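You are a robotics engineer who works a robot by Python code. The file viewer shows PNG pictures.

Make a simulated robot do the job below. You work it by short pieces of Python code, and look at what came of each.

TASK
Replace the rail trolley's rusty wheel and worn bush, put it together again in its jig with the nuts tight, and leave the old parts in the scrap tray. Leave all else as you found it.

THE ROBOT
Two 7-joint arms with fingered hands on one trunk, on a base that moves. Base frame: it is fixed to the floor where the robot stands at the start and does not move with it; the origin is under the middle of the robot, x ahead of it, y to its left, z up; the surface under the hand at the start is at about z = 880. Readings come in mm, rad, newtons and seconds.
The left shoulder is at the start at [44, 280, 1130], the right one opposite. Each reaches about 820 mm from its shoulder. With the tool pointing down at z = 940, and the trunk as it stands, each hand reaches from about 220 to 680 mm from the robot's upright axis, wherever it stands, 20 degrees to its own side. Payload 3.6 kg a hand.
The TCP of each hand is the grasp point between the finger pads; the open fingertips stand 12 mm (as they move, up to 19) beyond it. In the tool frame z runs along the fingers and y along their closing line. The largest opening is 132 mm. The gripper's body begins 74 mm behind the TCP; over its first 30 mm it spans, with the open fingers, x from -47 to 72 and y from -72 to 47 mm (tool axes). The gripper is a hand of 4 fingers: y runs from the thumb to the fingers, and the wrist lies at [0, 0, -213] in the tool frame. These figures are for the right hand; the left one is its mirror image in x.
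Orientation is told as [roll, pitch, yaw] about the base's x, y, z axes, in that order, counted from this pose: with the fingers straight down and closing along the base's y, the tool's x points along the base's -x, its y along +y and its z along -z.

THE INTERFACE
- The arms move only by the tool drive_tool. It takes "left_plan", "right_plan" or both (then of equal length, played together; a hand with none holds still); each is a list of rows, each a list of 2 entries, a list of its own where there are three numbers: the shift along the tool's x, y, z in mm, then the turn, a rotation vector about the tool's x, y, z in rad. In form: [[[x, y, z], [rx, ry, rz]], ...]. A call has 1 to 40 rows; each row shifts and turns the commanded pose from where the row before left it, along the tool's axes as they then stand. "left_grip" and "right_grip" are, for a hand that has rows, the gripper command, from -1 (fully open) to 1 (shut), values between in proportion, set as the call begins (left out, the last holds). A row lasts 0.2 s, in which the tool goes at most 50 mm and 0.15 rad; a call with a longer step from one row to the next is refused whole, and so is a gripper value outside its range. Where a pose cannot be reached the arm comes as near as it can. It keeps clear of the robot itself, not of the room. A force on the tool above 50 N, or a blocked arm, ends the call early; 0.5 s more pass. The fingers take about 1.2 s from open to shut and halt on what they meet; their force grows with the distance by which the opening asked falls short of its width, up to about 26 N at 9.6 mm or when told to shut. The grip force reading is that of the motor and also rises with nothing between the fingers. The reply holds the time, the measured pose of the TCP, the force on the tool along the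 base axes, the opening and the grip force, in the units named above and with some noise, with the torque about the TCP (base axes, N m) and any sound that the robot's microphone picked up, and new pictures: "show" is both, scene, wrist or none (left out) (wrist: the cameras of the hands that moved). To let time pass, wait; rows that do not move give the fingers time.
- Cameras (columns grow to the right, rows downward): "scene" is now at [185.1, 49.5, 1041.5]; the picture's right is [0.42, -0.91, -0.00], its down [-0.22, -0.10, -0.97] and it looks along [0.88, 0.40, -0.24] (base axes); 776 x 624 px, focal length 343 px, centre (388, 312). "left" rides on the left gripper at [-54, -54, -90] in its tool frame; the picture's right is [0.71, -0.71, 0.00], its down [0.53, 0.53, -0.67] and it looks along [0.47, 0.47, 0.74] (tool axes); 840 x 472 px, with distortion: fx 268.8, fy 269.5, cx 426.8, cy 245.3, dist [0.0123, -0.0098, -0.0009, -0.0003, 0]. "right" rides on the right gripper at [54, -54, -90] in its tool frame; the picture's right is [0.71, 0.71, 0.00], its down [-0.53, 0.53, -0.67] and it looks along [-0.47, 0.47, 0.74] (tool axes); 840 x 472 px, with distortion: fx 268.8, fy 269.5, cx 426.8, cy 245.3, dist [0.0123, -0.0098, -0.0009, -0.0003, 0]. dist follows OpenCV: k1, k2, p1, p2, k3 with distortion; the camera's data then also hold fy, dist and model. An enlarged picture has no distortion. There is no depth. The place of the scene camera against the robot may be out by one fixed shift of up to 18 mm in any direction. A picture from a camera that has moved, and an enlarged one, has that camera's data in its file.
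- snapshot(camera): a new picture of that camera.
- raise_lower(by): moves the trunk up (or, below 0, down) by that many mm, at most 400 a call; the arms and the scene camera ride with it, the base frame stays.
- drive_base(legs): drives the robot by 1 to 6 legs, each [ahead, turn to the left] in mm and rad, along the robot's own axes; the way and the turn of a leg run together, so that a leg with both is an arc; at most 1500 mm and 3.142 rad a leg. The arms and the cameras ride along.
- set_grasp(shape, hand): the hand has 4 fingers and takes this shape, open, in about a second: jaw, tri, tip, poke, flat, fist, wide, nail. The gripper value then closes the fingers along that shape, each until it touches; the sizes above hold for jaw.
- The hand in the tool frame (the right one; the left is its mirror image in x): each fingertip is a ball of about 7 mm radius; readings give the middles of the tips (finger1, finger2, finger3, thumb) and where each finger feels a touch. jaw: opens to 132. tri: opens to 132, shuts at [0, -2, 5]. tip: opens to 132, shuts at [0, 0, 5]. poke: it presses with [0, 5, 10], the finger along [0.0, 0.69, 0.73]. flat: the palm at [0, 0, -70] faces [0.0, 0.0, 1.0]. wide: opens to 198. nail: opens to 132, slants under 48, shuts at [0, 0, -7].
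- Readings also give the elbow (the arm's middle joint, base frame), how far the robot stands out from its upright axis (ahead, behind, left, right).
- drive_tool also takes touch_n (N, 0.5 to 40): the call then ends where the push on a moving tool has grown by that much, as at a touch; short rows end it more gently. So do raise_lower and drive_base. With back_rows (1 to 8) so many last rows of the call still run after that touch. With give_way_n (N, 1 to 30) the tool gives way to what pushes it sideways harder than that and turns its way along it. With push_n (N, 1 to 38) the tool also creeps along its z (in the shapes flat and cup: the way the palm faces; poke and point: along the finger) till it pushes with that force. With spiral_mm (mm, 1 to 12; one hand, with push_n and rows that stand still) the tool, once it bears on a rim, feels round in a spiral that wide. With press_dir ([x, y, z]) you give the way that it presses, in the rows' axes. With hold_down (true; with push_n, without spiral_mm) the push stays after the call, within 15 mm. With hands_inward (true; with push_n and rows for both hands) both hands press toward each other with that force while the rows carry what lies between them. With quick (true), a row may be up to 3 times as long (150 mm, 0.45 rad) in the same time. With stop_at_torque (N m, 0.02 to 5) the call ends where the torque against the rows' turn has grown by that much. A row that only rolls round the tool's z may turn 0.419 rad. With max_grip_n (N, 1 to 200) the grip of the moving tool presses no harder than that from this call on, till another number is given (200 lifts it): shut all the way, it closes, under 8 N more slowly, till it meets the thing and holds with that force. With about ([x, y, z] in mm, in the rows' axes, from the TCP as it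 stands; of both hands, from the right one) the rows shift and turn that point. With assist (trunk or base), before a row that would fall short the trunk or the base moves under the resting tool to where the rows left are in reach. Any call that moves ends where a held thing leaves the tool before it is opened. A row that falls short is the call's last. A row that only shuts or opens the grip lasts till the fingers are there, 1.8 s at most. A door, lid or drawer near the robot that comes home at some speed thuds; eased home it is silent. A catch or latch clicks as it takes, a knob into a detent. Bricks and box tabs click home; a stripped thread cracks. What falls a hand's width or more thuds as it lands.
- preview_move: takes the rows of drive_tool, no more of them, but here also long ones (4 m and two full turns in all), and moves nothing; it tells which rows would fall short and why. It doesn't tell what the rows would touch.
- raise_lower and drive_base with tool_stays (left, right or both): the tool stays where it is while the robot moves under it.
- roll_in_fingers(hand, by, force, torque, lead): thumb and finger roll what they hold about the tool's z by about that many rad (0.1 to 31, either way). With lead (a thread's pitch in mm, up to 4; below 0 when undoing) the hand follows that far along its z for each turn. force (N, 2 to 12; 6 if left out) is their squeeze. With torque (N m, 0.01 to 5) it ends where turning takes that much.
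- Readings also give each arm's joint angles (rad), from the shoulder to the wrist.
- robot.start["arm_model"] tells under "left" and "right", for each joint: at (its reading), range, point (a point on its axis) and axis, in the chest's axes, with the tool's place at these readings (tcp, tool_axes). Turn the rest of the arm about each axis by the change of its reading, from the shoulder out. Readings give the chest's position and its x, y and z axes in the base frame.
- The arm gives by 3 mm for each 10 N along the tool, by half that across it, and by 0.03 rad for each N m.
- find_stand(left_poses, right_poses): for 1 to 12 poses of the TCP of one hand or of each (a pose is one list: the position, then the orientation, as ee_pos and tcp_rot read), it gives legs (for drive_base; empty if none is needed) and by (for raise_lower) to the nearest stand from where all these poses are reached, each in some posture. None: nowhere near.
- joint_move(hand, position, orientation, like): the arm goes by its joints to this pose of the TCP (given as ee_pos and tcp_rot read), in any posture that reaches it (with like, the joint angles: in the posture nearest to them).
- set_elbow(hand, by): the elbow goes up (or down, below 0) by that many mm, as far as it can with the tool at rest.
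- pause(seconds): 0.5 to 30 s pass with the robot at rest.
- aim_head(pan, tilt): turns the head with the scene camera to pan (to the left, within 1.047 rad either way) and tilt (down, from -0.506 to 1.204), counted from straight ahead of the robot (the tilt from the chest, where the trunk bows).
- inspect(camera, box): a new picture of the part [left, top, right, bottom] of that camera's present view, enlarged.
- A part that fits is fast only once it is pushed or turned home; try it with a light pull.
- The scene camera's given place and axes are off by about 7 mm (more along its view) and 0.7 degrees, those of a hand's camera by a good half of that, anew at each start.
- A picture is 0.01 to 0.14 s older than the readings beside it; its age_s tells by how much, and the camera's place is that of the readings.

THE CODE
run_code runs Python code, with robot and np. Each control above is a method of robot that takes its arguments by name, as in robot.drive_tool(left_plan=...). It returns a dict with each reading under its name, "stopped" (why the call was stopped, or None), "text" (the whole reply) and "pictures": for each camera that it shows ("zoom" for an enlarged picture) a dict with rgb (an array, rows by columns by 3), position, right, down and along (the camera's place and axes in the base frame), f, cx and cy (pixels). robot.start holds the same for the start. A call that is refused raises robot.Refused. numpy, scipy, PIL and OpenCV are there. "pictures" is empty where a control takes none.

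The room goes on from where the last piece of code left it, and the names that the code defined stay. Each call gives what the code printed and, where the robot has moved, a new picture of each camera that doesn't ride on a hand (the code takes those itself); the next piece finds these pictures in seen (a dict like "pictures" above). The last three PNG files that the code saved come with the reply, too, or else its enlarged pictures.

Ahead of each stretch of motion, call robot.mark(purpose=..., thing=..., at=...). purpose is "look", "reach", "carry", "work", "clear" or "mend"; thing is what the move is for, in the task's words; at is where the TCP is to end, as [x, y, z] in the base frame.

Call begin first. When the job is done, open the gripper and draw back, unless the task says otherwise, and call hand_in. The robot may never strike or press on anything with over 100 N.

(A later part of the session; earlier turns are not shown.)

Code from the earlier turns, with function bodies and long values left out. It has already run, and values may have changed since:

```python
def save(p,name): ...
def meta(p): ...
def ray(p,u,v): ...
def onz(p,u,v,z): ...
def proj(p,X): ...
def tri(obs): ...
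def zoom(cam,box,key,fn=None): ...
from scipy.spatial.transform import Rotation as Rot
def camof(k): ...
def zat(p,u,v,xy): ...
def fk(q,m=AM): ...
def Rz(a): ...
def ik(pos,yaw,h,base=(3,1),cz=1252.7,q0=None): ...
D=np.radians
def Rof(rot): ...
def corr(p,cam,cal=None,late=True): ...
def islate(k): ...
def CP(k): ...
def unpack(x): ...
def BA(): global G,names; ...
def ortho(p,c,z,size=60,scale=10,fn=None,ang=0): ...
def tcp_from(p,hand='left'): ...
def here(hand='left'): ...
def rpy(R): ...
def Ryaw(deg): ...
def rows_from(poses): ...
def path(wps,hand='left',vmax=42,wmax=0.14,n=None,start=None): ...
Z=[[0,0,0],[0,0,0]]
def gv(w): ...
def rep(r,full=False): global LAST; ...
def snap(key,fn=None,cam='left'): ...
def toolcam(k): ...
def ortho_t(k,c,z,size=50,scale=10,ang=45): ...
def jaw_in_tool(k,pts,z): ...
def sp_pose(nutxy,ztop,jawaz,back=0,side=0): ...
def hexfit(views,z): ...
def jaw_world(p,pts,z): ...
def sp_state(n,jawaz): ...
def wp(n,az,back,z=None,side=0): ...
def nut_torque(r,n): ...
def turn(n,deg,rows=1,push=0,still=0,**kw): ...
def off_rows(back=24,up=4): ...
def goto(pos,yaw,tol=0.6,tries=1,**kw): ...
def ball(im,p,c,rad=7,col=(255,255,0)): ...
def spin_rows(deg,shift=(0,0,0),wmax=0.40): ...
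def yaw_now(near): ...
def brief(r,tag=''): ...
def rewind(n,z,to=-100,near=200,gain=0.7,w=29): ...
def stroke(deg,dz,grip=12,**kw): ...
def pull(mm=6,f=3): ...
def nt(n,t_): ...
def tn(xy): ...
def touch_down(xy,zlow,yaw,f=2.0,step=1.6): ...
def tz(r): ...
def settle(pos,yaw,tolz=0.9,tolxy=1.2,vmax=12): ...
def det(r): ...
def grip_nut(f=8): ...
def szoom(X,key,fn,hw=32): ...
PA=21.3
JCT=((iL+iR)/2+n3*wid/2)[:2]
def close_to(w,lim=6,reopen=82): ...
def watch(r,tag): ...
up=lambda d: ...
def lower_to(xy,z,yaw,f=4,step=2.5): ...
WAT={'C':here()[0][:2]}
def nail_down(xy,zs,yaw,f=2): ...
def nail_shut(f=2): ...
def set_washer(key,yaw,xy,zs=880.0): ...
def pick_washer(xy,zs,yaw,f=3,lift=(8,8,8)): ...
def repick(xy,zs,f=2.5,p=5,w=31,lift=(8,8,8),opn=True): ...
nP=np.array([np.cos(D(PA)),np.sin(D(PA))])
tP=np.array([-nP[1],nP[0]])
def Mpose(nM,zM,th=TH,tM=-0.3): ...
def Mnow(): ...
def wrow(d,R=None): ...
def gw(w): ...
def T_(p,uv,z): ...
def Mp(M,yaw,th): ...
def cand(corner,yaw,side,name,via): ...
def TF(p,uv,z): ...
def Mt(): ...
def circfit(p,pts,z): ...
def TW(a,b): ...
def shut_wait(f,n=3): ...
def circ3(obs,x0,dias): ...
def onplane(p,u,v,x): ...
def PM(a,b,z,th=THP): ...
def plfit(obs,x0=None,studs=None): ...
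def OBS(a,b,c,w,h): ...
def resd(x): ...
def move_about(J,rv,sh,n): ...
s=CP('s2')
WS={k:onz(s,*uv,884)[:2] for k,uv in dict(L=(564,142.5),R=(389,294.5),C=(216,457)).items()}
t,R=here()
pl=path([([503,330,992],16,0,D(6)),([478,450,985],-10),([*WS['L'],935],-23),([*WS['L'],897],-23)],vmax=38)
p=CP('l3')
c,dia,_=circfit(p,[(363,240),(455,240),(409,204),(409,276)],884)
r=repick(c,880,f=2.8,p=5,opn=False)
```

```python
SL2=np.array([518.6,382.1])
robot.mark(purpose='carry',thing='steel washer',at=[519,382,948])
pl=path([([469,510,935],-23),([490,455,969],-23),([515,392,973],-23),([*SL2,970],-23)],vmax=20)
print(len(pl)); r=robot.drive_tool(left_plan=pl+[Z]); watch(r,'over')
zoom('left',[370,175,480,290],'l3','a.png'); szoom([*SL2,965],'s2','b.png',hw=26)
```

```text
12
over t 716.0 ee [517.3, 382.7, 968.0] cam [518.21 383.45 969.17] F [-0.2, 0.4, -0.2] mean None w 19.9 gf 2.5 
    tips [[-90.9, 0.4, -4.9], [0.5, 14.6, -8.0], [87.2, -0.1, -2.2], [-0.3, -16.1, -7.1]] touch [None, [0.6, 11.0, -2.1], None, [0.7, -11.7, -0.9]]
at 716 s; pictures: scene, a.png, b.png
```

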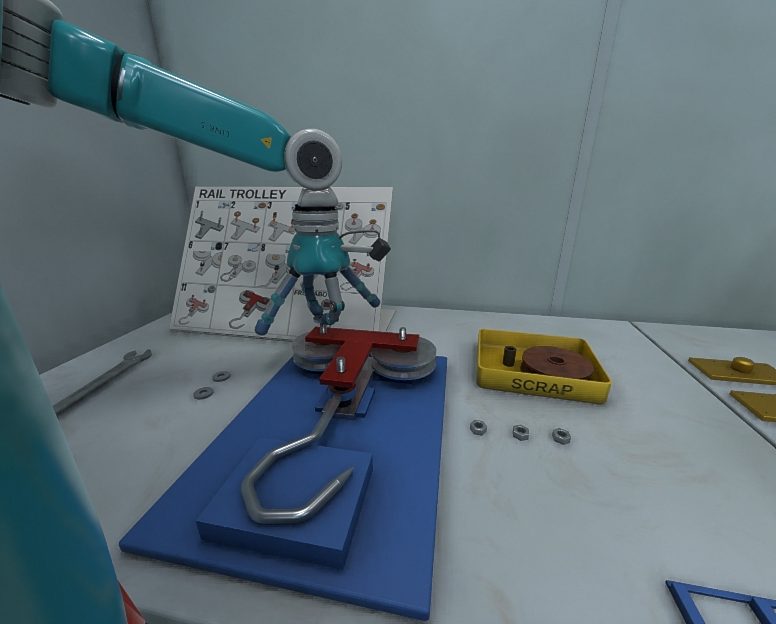

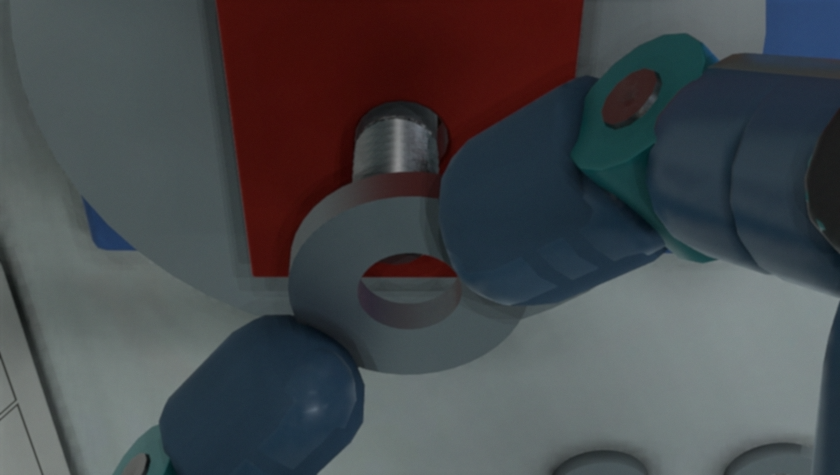

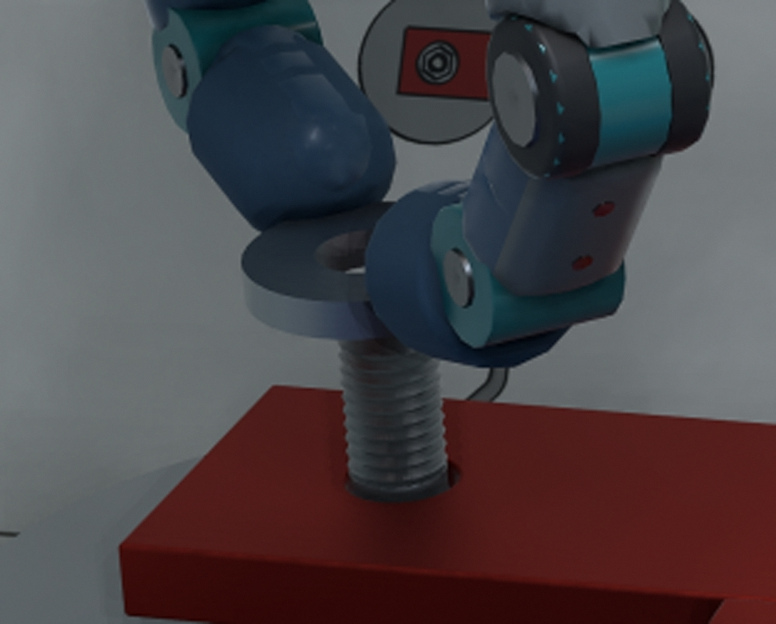

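```python
p=CP('l3'); s=CP('s2')
def lat(p,uv_obj,z_obj,uv_ref,z_ref):
    """sideways offset (obj - ref) across the view; returns (unit dir, value)"""
    A=onz(p,*uv_obj,z_obj)[:2]; B=onz(p,*uv_ref,z_ref)[:2]; o=ray(p,*uv_ref)[0][:2]; v=(B-o)/np.linalg.norm(B-o); w=np.array([-v[1],v[0]]); return w,float((A-B)@w)
def off2(a,b): return np.linalg.solve(np.array([a[0],b[0]]),[a[1],b[1]])
e=off2(lat(p,(410,291),971,(397,150),950),lat(s,(376,250),971,(398,478),946.8)); print('hole-stud',e,tri([(p,410,291),(s,376,250)]))
t,R=here()
r=robot.drive_tool(left_plan=[wrow([-e[0],-e[1],-0.8],R),wrow([0,0,-1.2],R)]+[wrow([0,0,-1.5],R)]*3+[wrow([0,0,-2.5],R)],touch_n=1.5); watch(r,'low')
zoom('left',[370,175,480,290],'l3','a.png'); szoom([*SL2,960],'s2','b.png',hw=26)
```

```text
hole-stud [-1.44 -0.75] (array([517.28, 382.84, 972.41]), [0.8, 0.8])
low t 717.5 ee [518.9, 383.9, 959.8] cam [519.58 383.63 959.9 ] F [0.0, 0.2, -0.4] mean None w 19.1 gf 3.1 
    tips [[-90.9, 0.4, -4.9], [0.3, 15.5, -6.9], [87.2, -0.1, -2.2], [-0.3, -16.1, -7.1]] touch [None, [0.2, 10.5, -2.1], None, [0.1, -11.5, -1.3]]
at 718 s; pictures: scene, a.png, b.png
```

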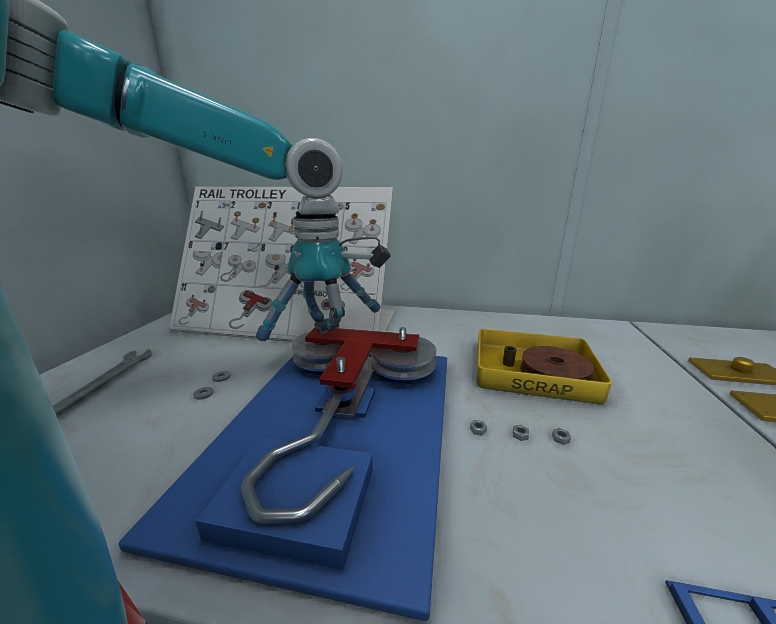

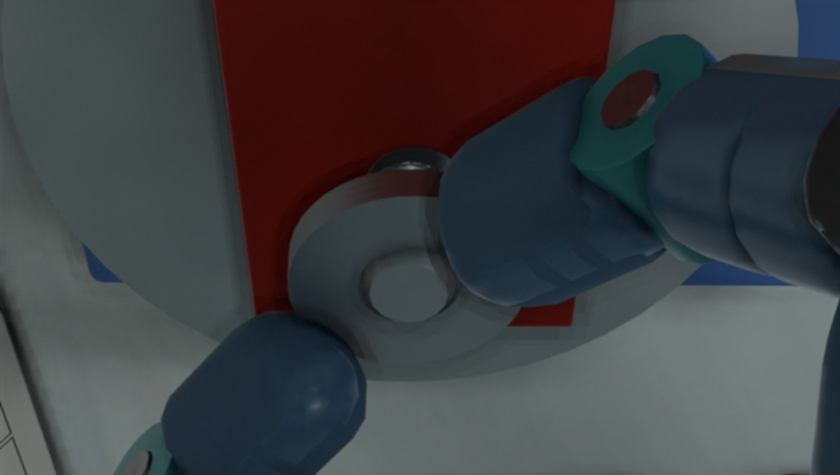

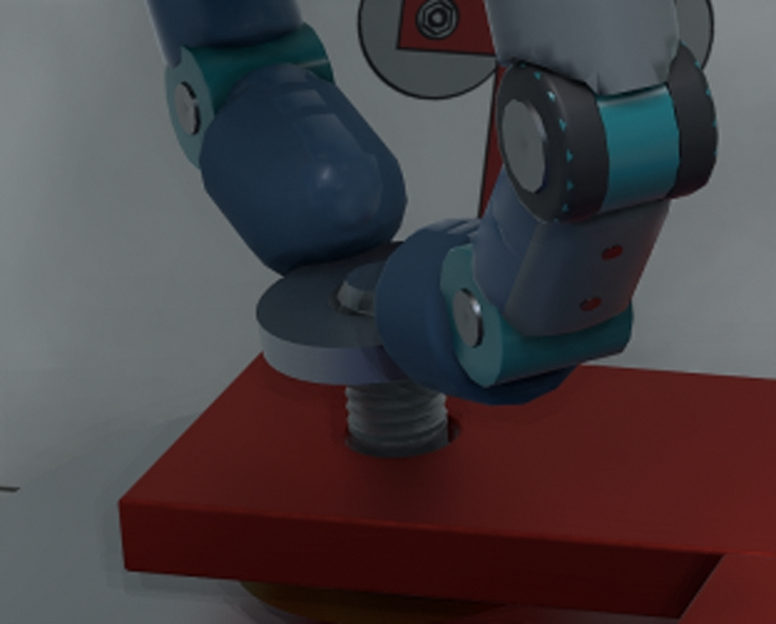

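```python
t,R=here()
r=robot.drive_tool(left_plan=[wrow([0,0,-3],R)]*3+[wrow([0,0,-1.4],R)]*2,touch_n=2); watch(r,'low')
robot.mark(purpose='clear',thing='steel washer',at=[519,382,975])
r=robot.drive_tool(left_plan=[Z],left_grip=gv(31),max_grip_n=10); watch(r,'open')
zoom('left',[370,175,480,310],'l3','a.png')
```

```text
low t 718.7 ee [519.2, 382.9, 955.0] cam [518.5  382.73 954.19] F [-0.1, -0.3, -0.1] mean None w 15.8 gf 2.9 stopped in row 3 (left hand): the force on the tool changed by as much as was asked; the commanded pose now lies on the row's line, as far along as the tool got
    tips [[-90.9, 0.4, -4.9], [0.5, 12.3, -9.0], [87.2, -0.1, -2.2], [-0.5, -13.4, -7.8]] touch None
open t 720.7 ee [519.4, 383.1, 955.0] cam [518.6  382.72 954.18] F [0.4, -0.1, -0.1] mean [-0.07, -0.16, 0.27] w 30.5 gf 0.1 
    tips [[-96.3, 0.2, -8.9], [0.0, 21.3, -6.9], [93.7, 0.1, -7.6], [-0.7, -22.5, -7.4]] touch None
at 721 s; pictures: scene, a.png
```

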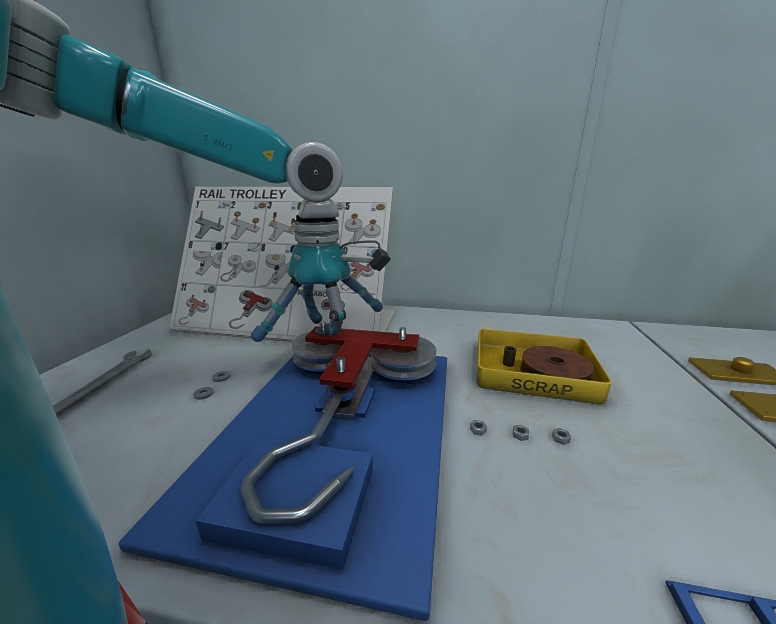

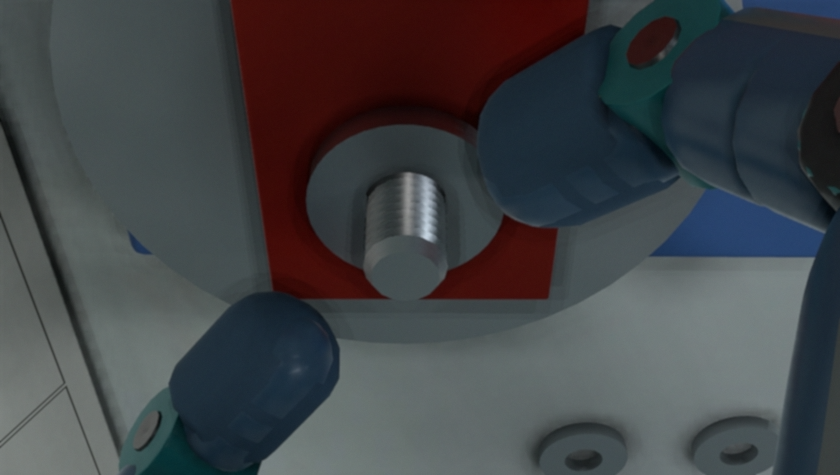

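```python
t,R=here(); c0=np.array([417.3,504.6])
robot.mark(purpose='reach',thing='steel washer',at=[417,505,878])
pl=path([([t[0],t[1],972],-23),([495,415,990],-10),([430,490,965],40),([*c0,925],50),([*c0,897],50)],vmax=38,wmax=0.14)
r=robot.drive_tool(left_plan=pl+[Z]); watch(r,'over')
zoom('left',[370,160,480,280],'l3','a.png'); szoom([*SL2,955],'s2','b.png',hw=26)
```

```text
over t 723.7 ee [418.5, 505.1, 897.8] cam [418.03 505.   897.5 ] F [0.3, 0.2, -0.1] mean None w 31.0 gf 0.0 
    tips [[-96.3, 0.2, -9.9], [0.0, 21.3, -6.9], [93.8, -0.1, -6.6], [-0.7, -22.5, -7.4]] touch None
at 724 s; pictures: scene, a.png, b.png
```

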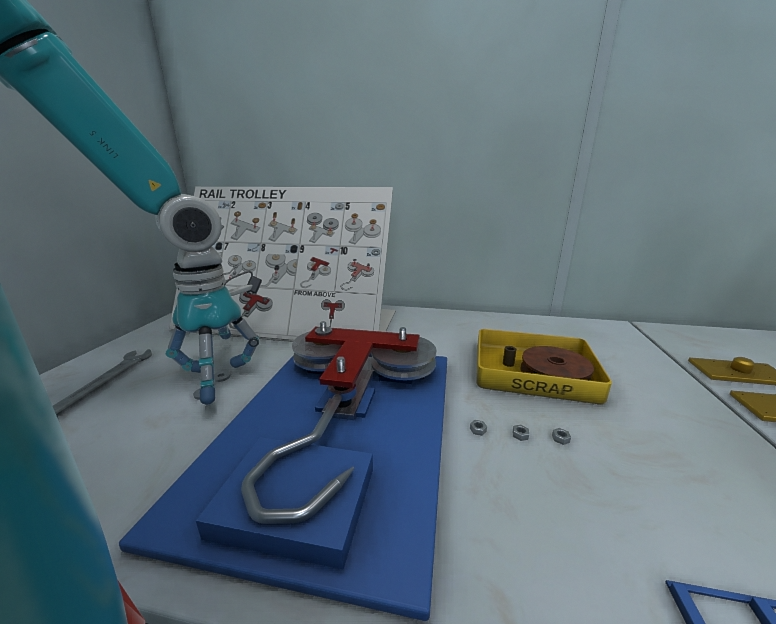

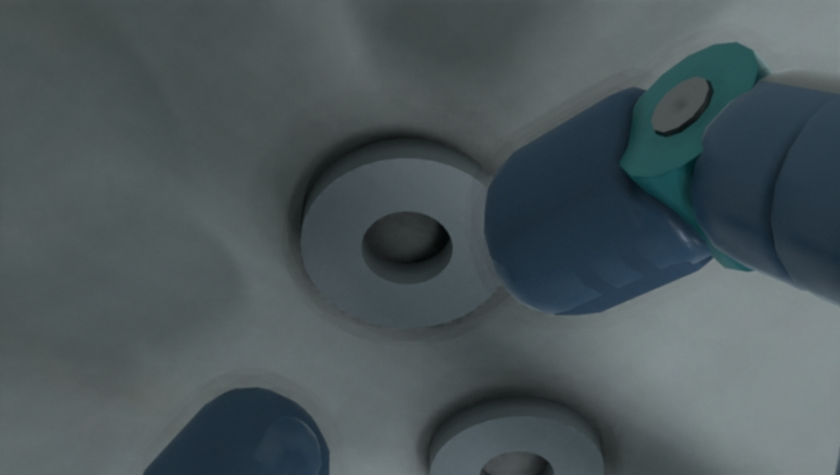

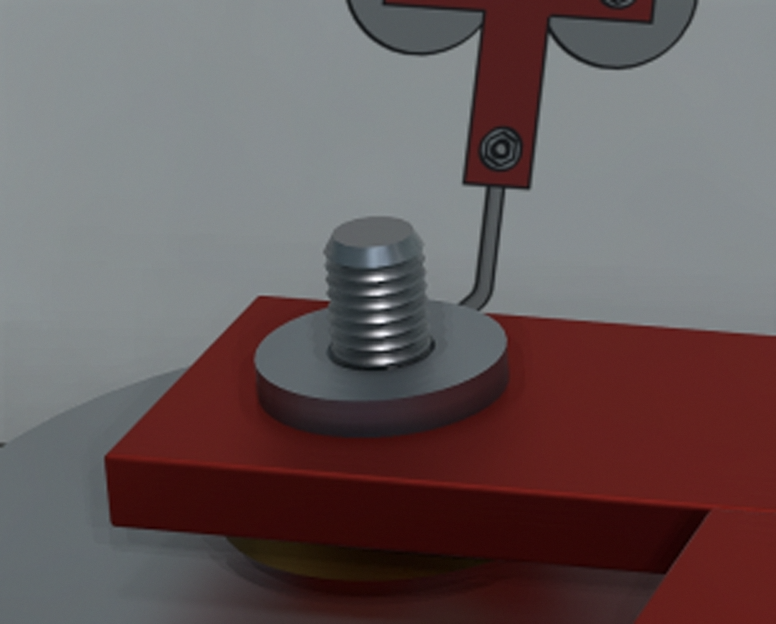

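```python
p=CP('l3'); c,dia,_=circfit(p,[(361,247),(453,247),(407,211),(407,284)],884); print(c,dia)
r=robot.drive_tool(left_plan=path([([c[0],c[1],884],50)],n=3))
r=repick(c,880,f=2.8,p=5.5,opn=False)
szoom([*c,895],'s2','a.png',hw=32)
```

```text
[416.5 504.2] 11.0
press t 726.3 ee [416.2, 503.9, 879.3] cam [417.2  503.42 879.28] F [0.3, 0.7, 5.9] mean [0.05, 0.45, 7.22] w 31.4 gf 0.0 
    tips [[-96.3, 0.2, -9.9], [0.0, 21.3, -6.9], [95.0, -0.2, -8.0], [-0.6, -20.5, -7.6]] touch [None, [1.3, 19.0, -1.0], None, [0.6, -21.3, -1.0]]
shut t 727.2 ee [416.9, 504.0, 879.5] cam [416.63 503.85 878.92] F [-0.4, 0.9, 5.9] mean [-0.27, -0.13, 6.38] w 23.2 gf 2.4 
    tips [[-95.6, 0.2, -9.4], [-0.4, 17.3, -7.3], [94.4, 0.1, -8.4], [-0.1, -17.3, -7.6]] touch [None, [-1.1, 15.0, -2.8], [94.1, 0.4, -1.8], [-0.3, -13.8, -3.7]]
lift t 728.3 ee [416.9, 504.0, 901.5] cam [416.79 502.54 900.25] F [0.5, 1.2, 0.2] mean None w 21.0 gf 2.1 
    tips [[-87.3, 0.1, -1.6], [0.1, 15.8, -6.1], [86.8, 0.6, -2.2], [-0.3, -16.9, -6.9]] touch [None, [-3.2, 12.4, -0.7], None, [0.7, -13.7, -1.5]]
at 728 s; pictures: scene, b.png, c.png, a.png
```

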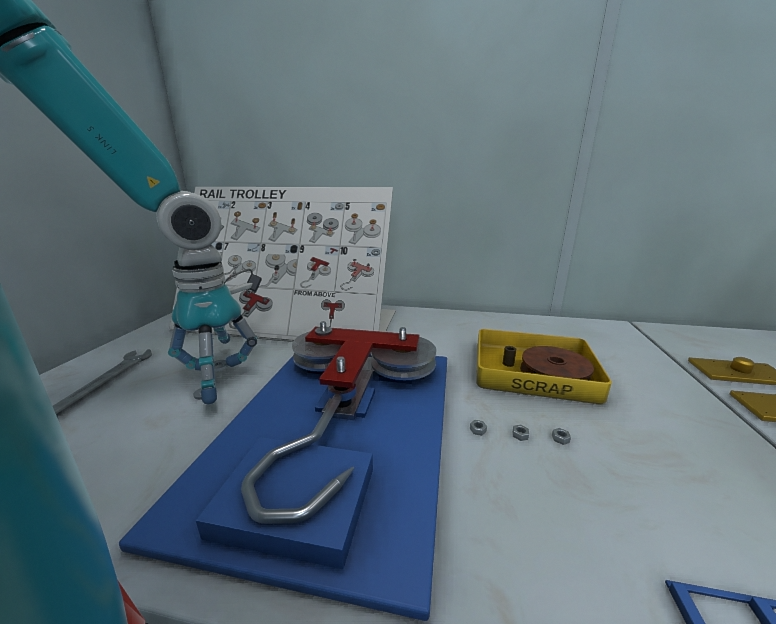

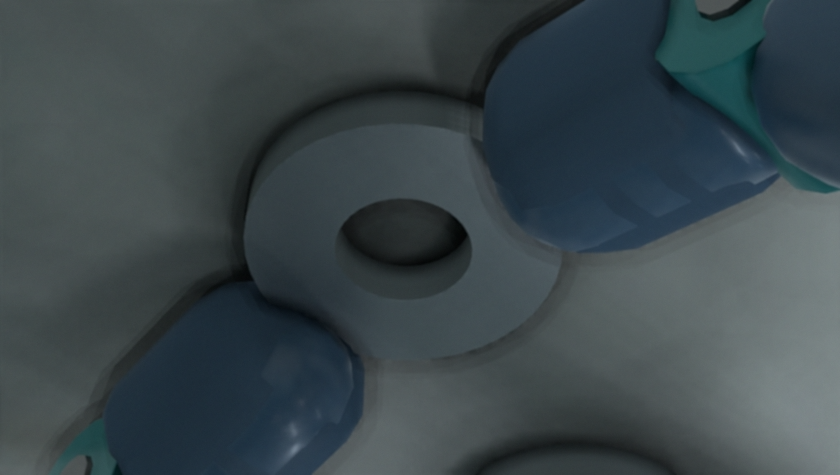

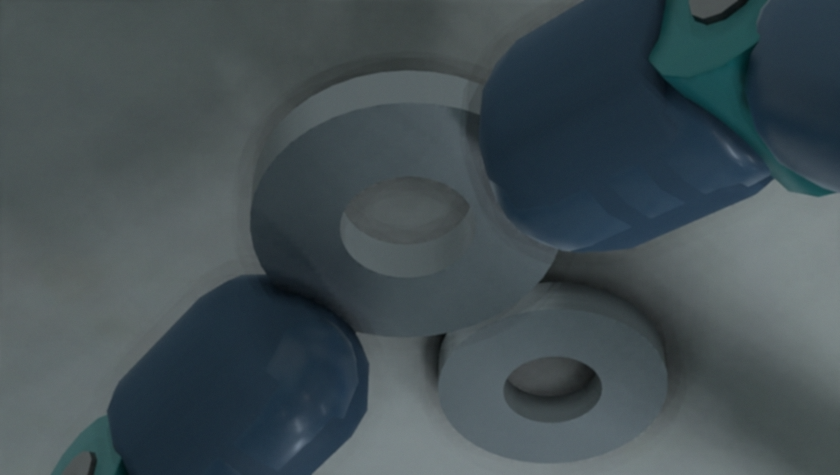

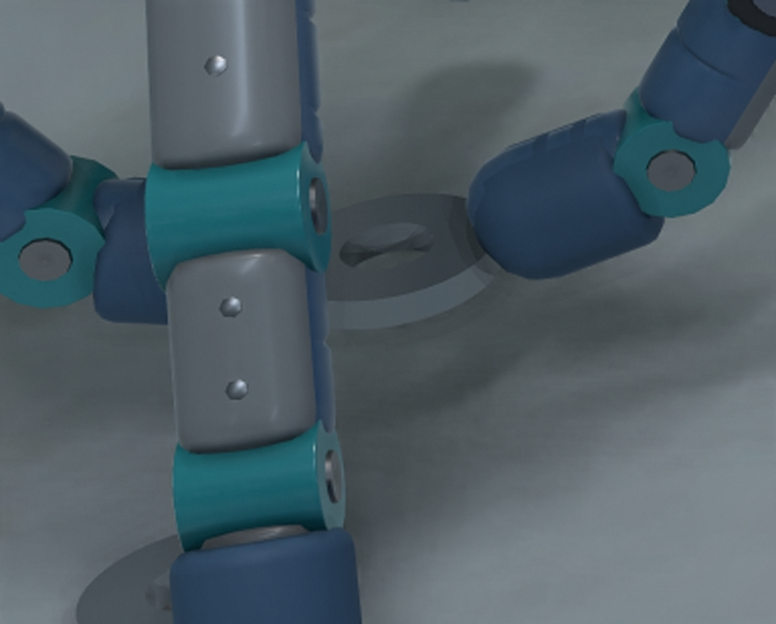

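```python
SC=np.array([447.4,289.9]); YC=72
robot.mark(purpose='carry',thing='steel washer',at=[447,290,948])
pl=path([([419,480,925],52),([428,400,958],60),([440,325,973],69),([SC[0]-0.3,SC[1]-1.5,970.5],YC)],vmax=20,wmax=0.05)
print(len(pl)); r=robot.drive_tool(left_plan=pl+[Z]); watch(r,'over')
zoom('left',[370,175,480,290],'l3','a.png'); szoom([*SC,965],'s2','b.png',hw=30)
```

```text
14
over t 731.1 ee [435.6, 344.1, 972.1] cam [436.66 343.95 972.55] F [0.0, 0.2, 0.8] mean None w 10.7 gf 0.0 stopped in row 12 (left hand): the held thing left the tool; the commanded pose is now the measured one
    tips [[-91.2, -0.1, -4.8], [0.2, 12.5, -7.0], [96.3, -0.1, -8.6], [0.6, -11.8, -6.3]] touch None
at 731 s; pictures: scene, a.png, b.png
```

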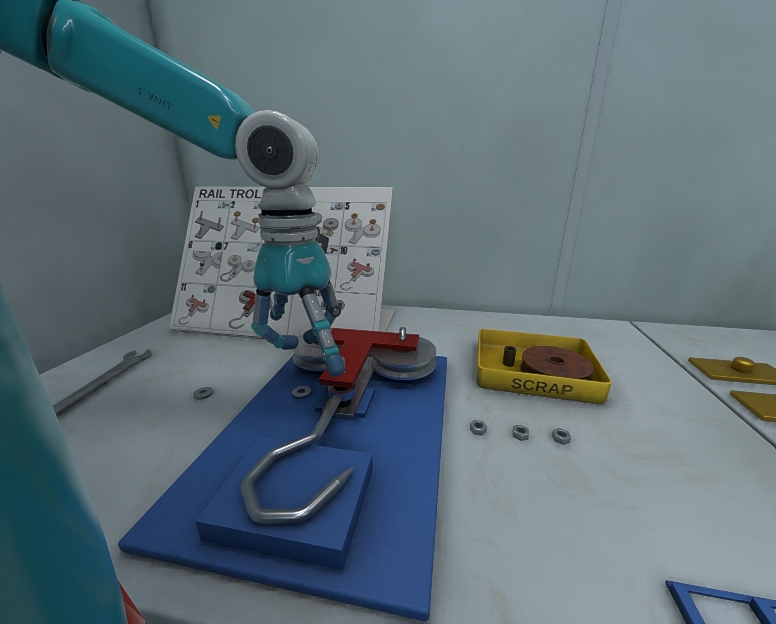

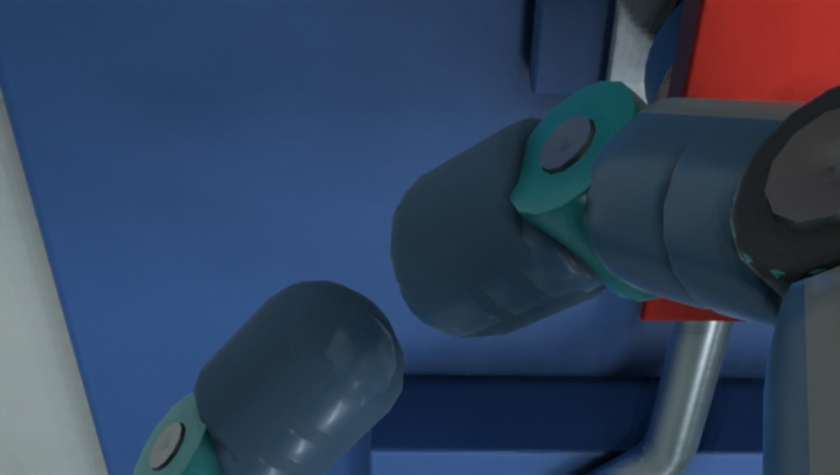

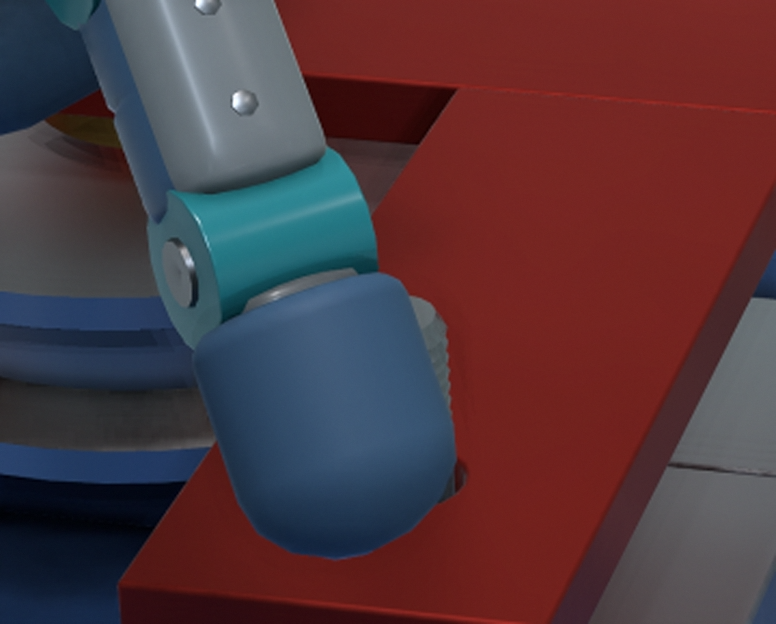

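```python
zoom('scene',[270,365,335,417],'s2','a.png'); snap('l2','b.png')
```

```text
at 731 s; pictures: a.png, b.png
```

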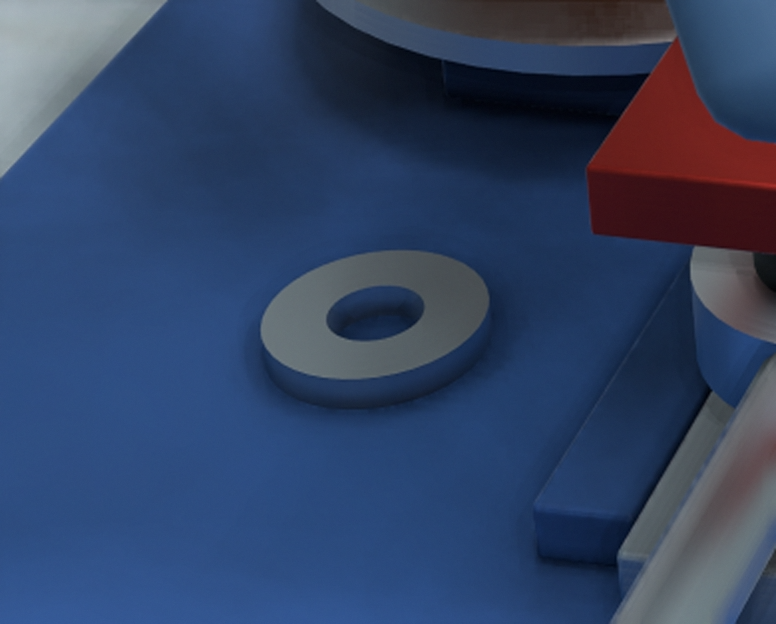

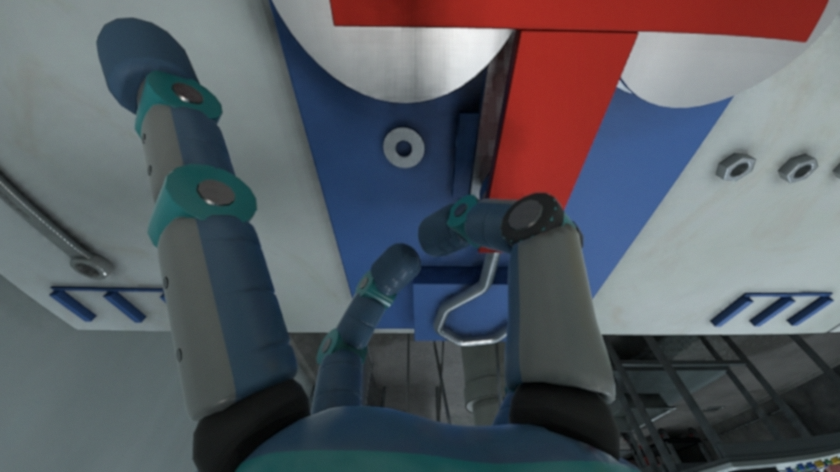

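```python
s=CP('s2'); p=CP('l2'); X,e=tri([(s,375.5,313),(p,404,148)]); print(X,e); d=X[:2]-JCT; print('plate frame',d@nP,d@tP)
for z in (891,892,893,894): print(z,circfit(s,[(261,330),(490,298),(390,250),(352,379)],z)[:2],circfit(p,[(383,148),(425,148),(404,127),(404,168)],z)[:2])
def PF(p,uv,z): d=onz(p,*uv,z)[:2]-JCT; return np.array([d@nP,d@tP]).round(1)
print('block',PF(p,(459,112),896),PF(p,(454,200),896),PF(s,(535,510),896))
print('hook pad',PF(p,(415,283),915),PF(p,(415,266),889), 'board edge',PF(p,(320,185),889))
print('wheel',circfit(p,[(300,45),(350,88),(408,102),(470,84),(510,35)],931))
```

```text
[441.18 357.03 896.99] [0.3, 0.3]
plate frame -81.86998795103048 65.0313110791453
891 (array([447.4, 363.5]), np.float64(25.6)) (array([438.2, 356.6]), np.float64(26.7))
892 (array([446.4, 362.4]), np.float64(25.5)) (array([438.6, 356.7]), np.float64(26.6))
893 (array([445.4, 361.2]), np.float64(25.4)) (array([439. , 356.8]), np.float64(26.4))
894 (array([444.4, 360.1]), np.float64(25.3)) (array([439.4, 356.9]), np.float64(26.3))
block [-61.3  33.1] [-119.8   31.2] [-110.6   34.1]
hook pad [-188.9   59.9] [-195.7   60.7] board edge [-112.7  127. ]
wheel (array([518.5, 383.7]), np.float64(96.4), array([ 0.2, -0. , -0.7,  0.9, -0.4]))
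at 731 s; pictures: none, as the robot has not moved
```

```python
print('edge',PF(p,(320,185),893),PF(p,(300,120),893),PF(p,(345,275),893),'pad',PF(p,(415,266),893),PF(p,(415,283),915),PF(p,(415,283),920))
WX=np.array([441.2,357.0]); YD=PA+90; PD=D(-15)
def tip_pose(X,tip=(95,0,-8)): return np.array(X,float)-Rof([0,PD,D(YD)])@np.array(tip,float)
print(tip_pose([*WX,910]))
robot.mark(purpose='mend',thing='steel washer',at=tip_pose([*WX,902]).round(0).tolist())
pl=path([([425,390,985],85,0,D(-5)),(tip_pose([*WX,950]),YD-2,0,PD),(tip_pose([*WX,912]),YD,0,PD)],vmax=28,wmax=0.13)
print(robot.preview_move(left_plan=pl)['text'])
t,R=here()
for sh,rv in pl:
    t=t+R@np.array(sh); R=R@Rot.from_rotvec(rv).as_matrix(); out=[]
    for q in [(100,0,-4),(-100,0,-4),(0,-60,-40),(0,-22,0)]:
        X=t+R@np.array(q); d=X[:2]-JCT; out.append([round(d@nP),round(d@tP),round(X[2])])
    print(out)
```

```text
edge [-110.4  125.2] [-67.7 126.1] [-204.   125.8] pad [-191.5   60.5] [-188.9   59.9] [-182.9   59.6]
[407.11 444.42 926.86]
every row is in reach
left fingertips at the last pose, as now bent (base frame): [[375.0, 526.0, 959.0], [399.0, 440.0, 936.0], [441.0, 356.0, 913.0], [416.0, 446.0, 936.0]]
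[[-157, -14, 978], [-23, 135, 980], [-46, 20, 1015], [-74, 46, 975]]
[[-148, -5, 981], [-28, 155, 988], [-41, 38, 1021], [-70, 62, 981]]
[[-137, 5, 982], [-36, 177, 995], [-36, 59, 1024], [-67, 80, 984]]
[[-125, 16, 979], [-44, 197, 999], [-31, 79, 1025], [-64, 98, 985]]
[[-114, 28, 973], [-53, 216, 1002], [-28, 98, 1023], [-63, 116, 983]]
[[-103, 41, 965], [-62, 233, 1003], [-26, 118, 1020], [-61, 133, 980]]
[[-93, 54, 955], [-72, 248, 1002], [-23, 136, 1014], [-60, 150, 975]]
[[-84, 61, 936], [-80, 254, 988], [-22, 147, 997], [-60, 158, 958]]
[[-82, 61, 915], [-82, 254, 967], [-22, 148, 976], [-60, 159, 937]]
[[-82, 61, 907], [-82, 254, 959], [-22, 148, 967], [-60, 159, 929]]
at 731 s; pictures: scene
```

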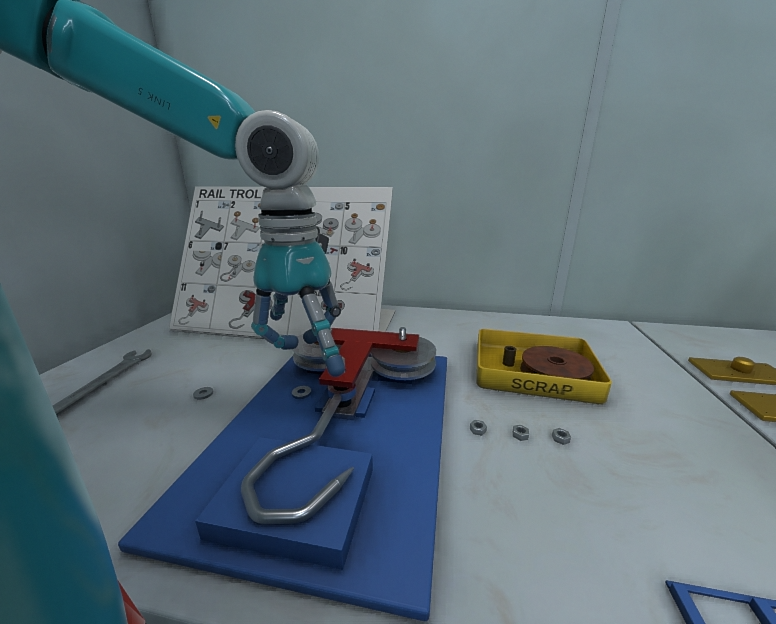

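```python
r=robot.drive_tool(left_plan=pl+[Z],left_grip=gv(31),max_grip_n=10); watch(r,'over')
def tipw(r,i): t,R=here(); return t+R@np.array(r['left_fingertips'][i])
print(tipw(r,2))
szoom([*WX,903],'s2','a.png',hw=32); snap('l2','b.png')
```

```text
over t 733.8 ee [408.2, 443.8, 928.9] cam [407.11 443.41 928.18] F [-0.4, 0.3, 1.1] mean None w 30.6 gf 0.0 
    tips [[-92.3, 0.3, -5.4], [-0.1, 21.5, -7.2], [96.3, -0.1, -8.6], [-0.2, -22.5, -6.9]] touch None
[441.79 354.73 911.39]
at 734 s; pictures: scene, a.png, b.png
```

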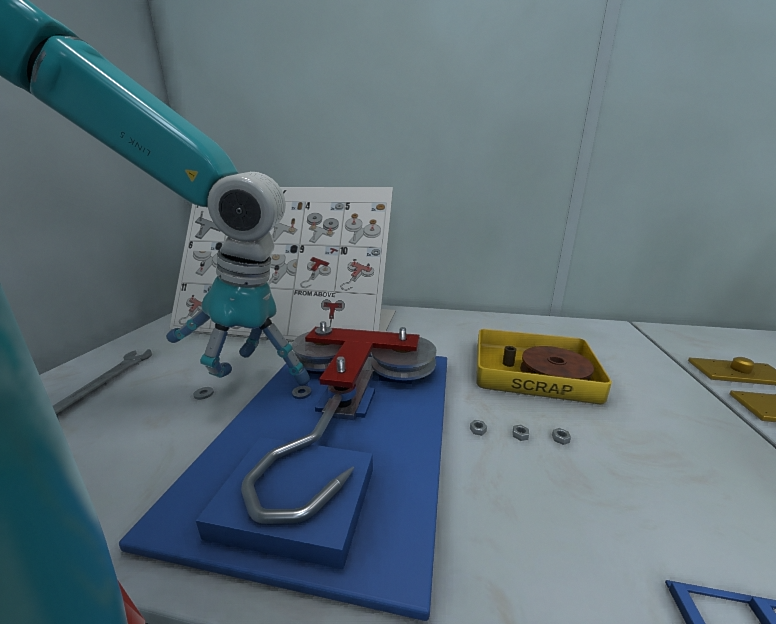

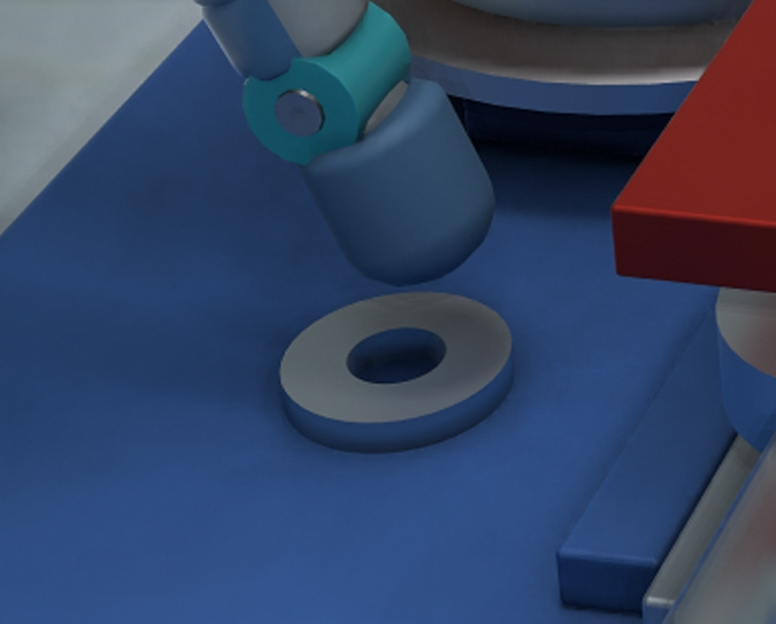

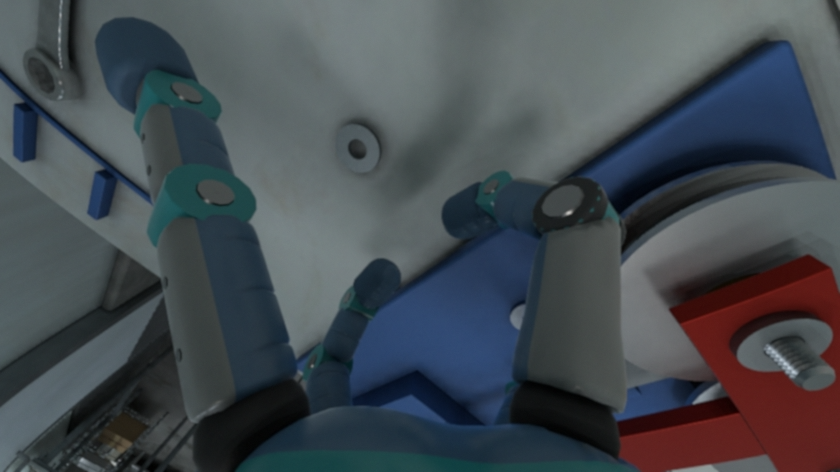

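```python
t,R=here()
r=robot.drive_tool(left_plan=[wrow([-0.4,1.3,-3],R),wrow([-0.3,1.0,-3],R)]+[wrow([0,0,-1.5],R)]*5,touch_n=1.8); watch(r,'touch'); print(tipw(r,2))
szoom([*WX,903],'s2','a.png',hw=32)
```

```text
touch t 735.6 ee [406.8, 446.5, 914.5] cam [406.48 446.51 915.  ] F [0.3, -0.3, 0.5] mean None w 30.6 gf 0.1 
    tips [[-92.3, 0.3, -5.4], [-0.1, 21.5, -7.2], [96.2, 0.1, -9.8], [-0.2, -22.5, -6.9]] touch [None, None, [93.3, -1.5, -5.2], None]
[440.99 357.51 899.54]
at 736 s; pictures: scene, a.png
```

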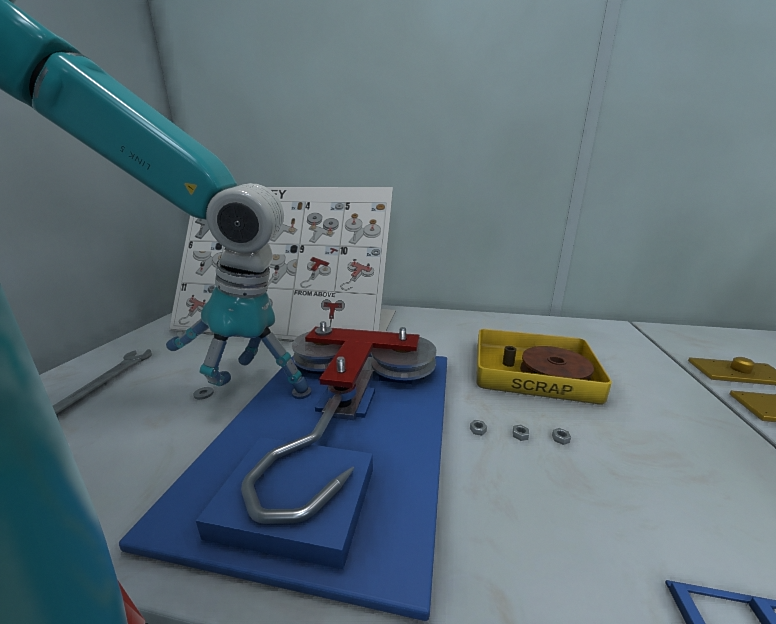

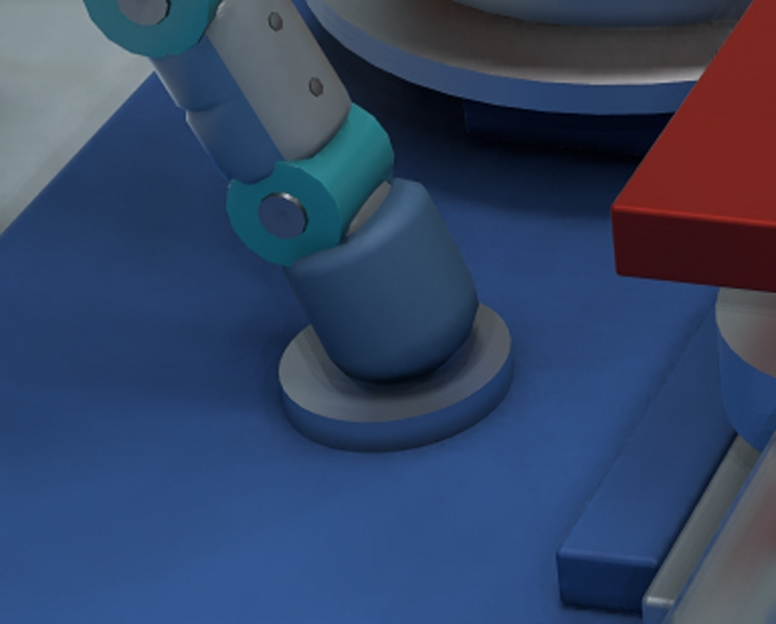

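```python
t,R=here(); sh=-3.5*nP+33*tP; w=np.array([1,2,3,3,3,2,1.])/15
r=robot.drive_tool(left_plan=[wrow(np.r_[sh*k,-0.8 if i==0 else 0],R) for i,k in enumerate(w)]); watch(r,'drag'); X=tipw(r,2); print(X,(X[:2]-JCT)@nP,(X[:2]-JCT)@tP)
szoom([X[0],X[1],903],'s2','a.png',hw=40)
```

```text
drag t 737.2 ee [390.9, 475.4, 915.8] cam [390.85 476.02 915.81] F [1.0, -0.1, 1.0] mean None w 31.1 gf 0.1 
    tips [[-92.3, 0.3, -5.4], [-0.1, 21.5, -7.2], [95.9, -0.1, -9.3], [-0.2, -22.5, -6.9]] touch [None, None, [95.5, 0.3, -4.7], None]
[425.54 387.54 899.97] -85.36207772532318 99.13900247197837
at 737 s; pictures: scene, a.png
```

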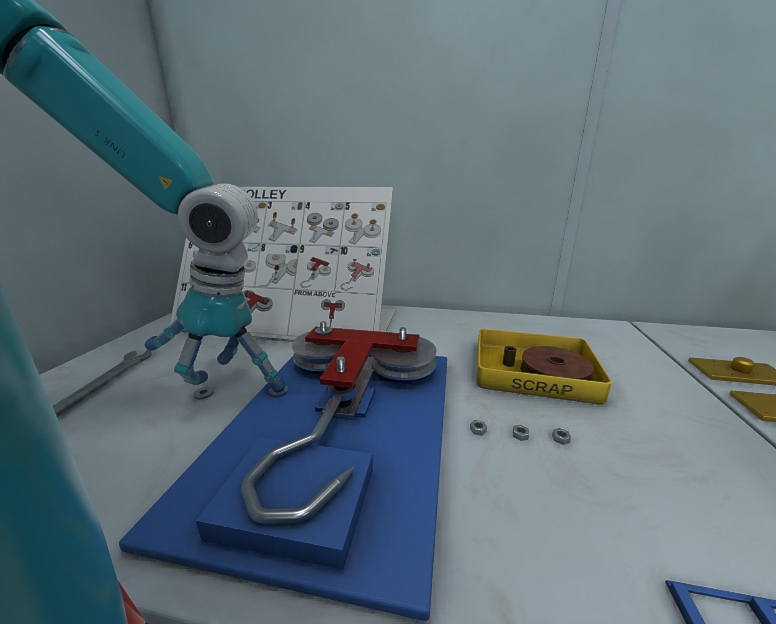

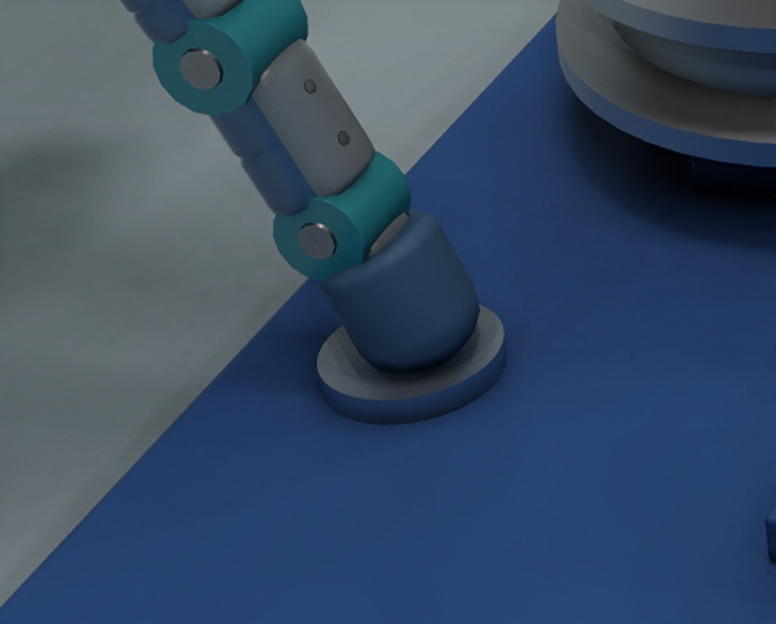

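```python
c0=np.array([425.4,387.5]); YW=PA+21; t,R=here()
robot.mark(purpose='mend',thing='steel washer',at=[425,388,892])
pl=path([(t+np.array([0,0,18]),YD,0,PD),([405,440,955],80,0,D(-7)),([*c0,948],YW+2,0,0),([*c0,911],YW)],vmax=26,wmax=0.14)
r=robot.drive_tool(left_plan=pl+[Z]); watch(r,'over')
zoom('left',[370,160,480,280],'l3','a.png'); snap('l2','b.png')
```

```text
over t 740.2 ee [424.6, 386.6, 909.0] cam [425.72 386.38 910.36] F [0.3, 0.1, 0.4] mean None w 31.1 gf 0.1 
    tips [[-92.3, 0.3, -5.4], [-0.1, 21.5, -7.2], [95.9, -0.1, -9.3], [-0.2, -22.5, -6.9]] touch None
at 740 s; pictures: scene, a.png, b.png
```

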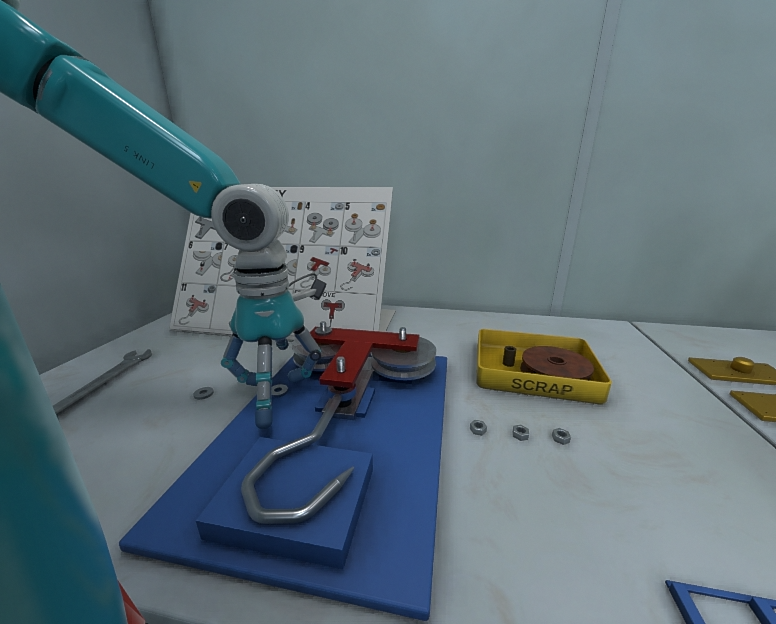

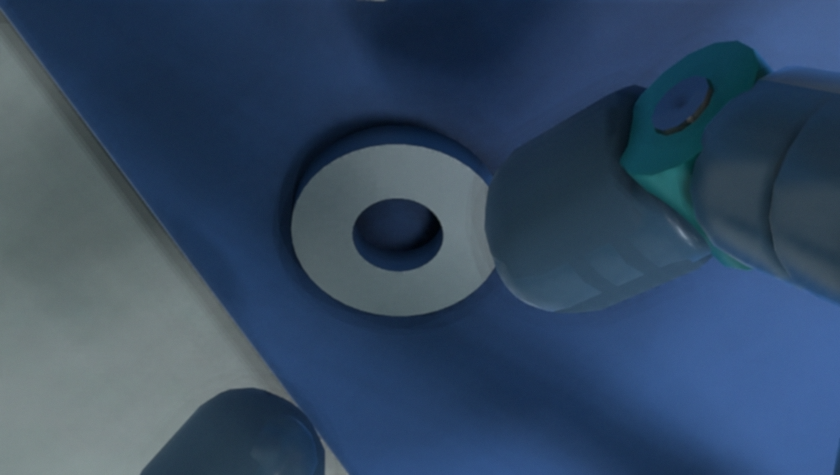

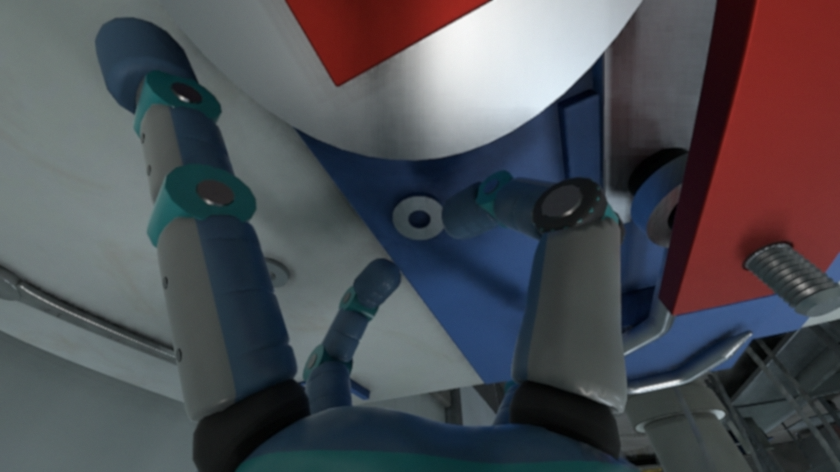

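```python
szoom([519,385,985],'s2','a.png',hw=40); s=CP('s2'); t,R=here(); C=t+R@np.array([-54,-54,-90]); print(C,proj(s,C),proj(s,[*SL2,963.7]),proj(s,C-[0,0,20]))
p=CP('l3')
for z in (896,897): print(circfit(p,[(352,234),(443,235),(398,198),(398,271)],z),circfit(p,[(291,228),(398,143),(398,317),(320,285),(485,280)],z))
```

```text
[ 502.2  382.8 1000.2] [311.74 256.04] [409.67 449.93] [322.61 383.45]
(array([425.4, 386.9]), np.float64(10.8), array([ 0.,  0., -0., -0.])) (array([425.4, 386.8]), np.float64(25.5), array([ 0.1,  0. ,  0.2, -0.2, -0.1]))
(array([426.2, 386.8]), np.float64(10.7), array([ 0.,  0., -0., -0.])) (array([426.2, 386.7]), np.float64(25.2), array([ 0.1,  0. ,  0.2, -0.2, -0.1]))
at 740 s; pictures: a.png
```

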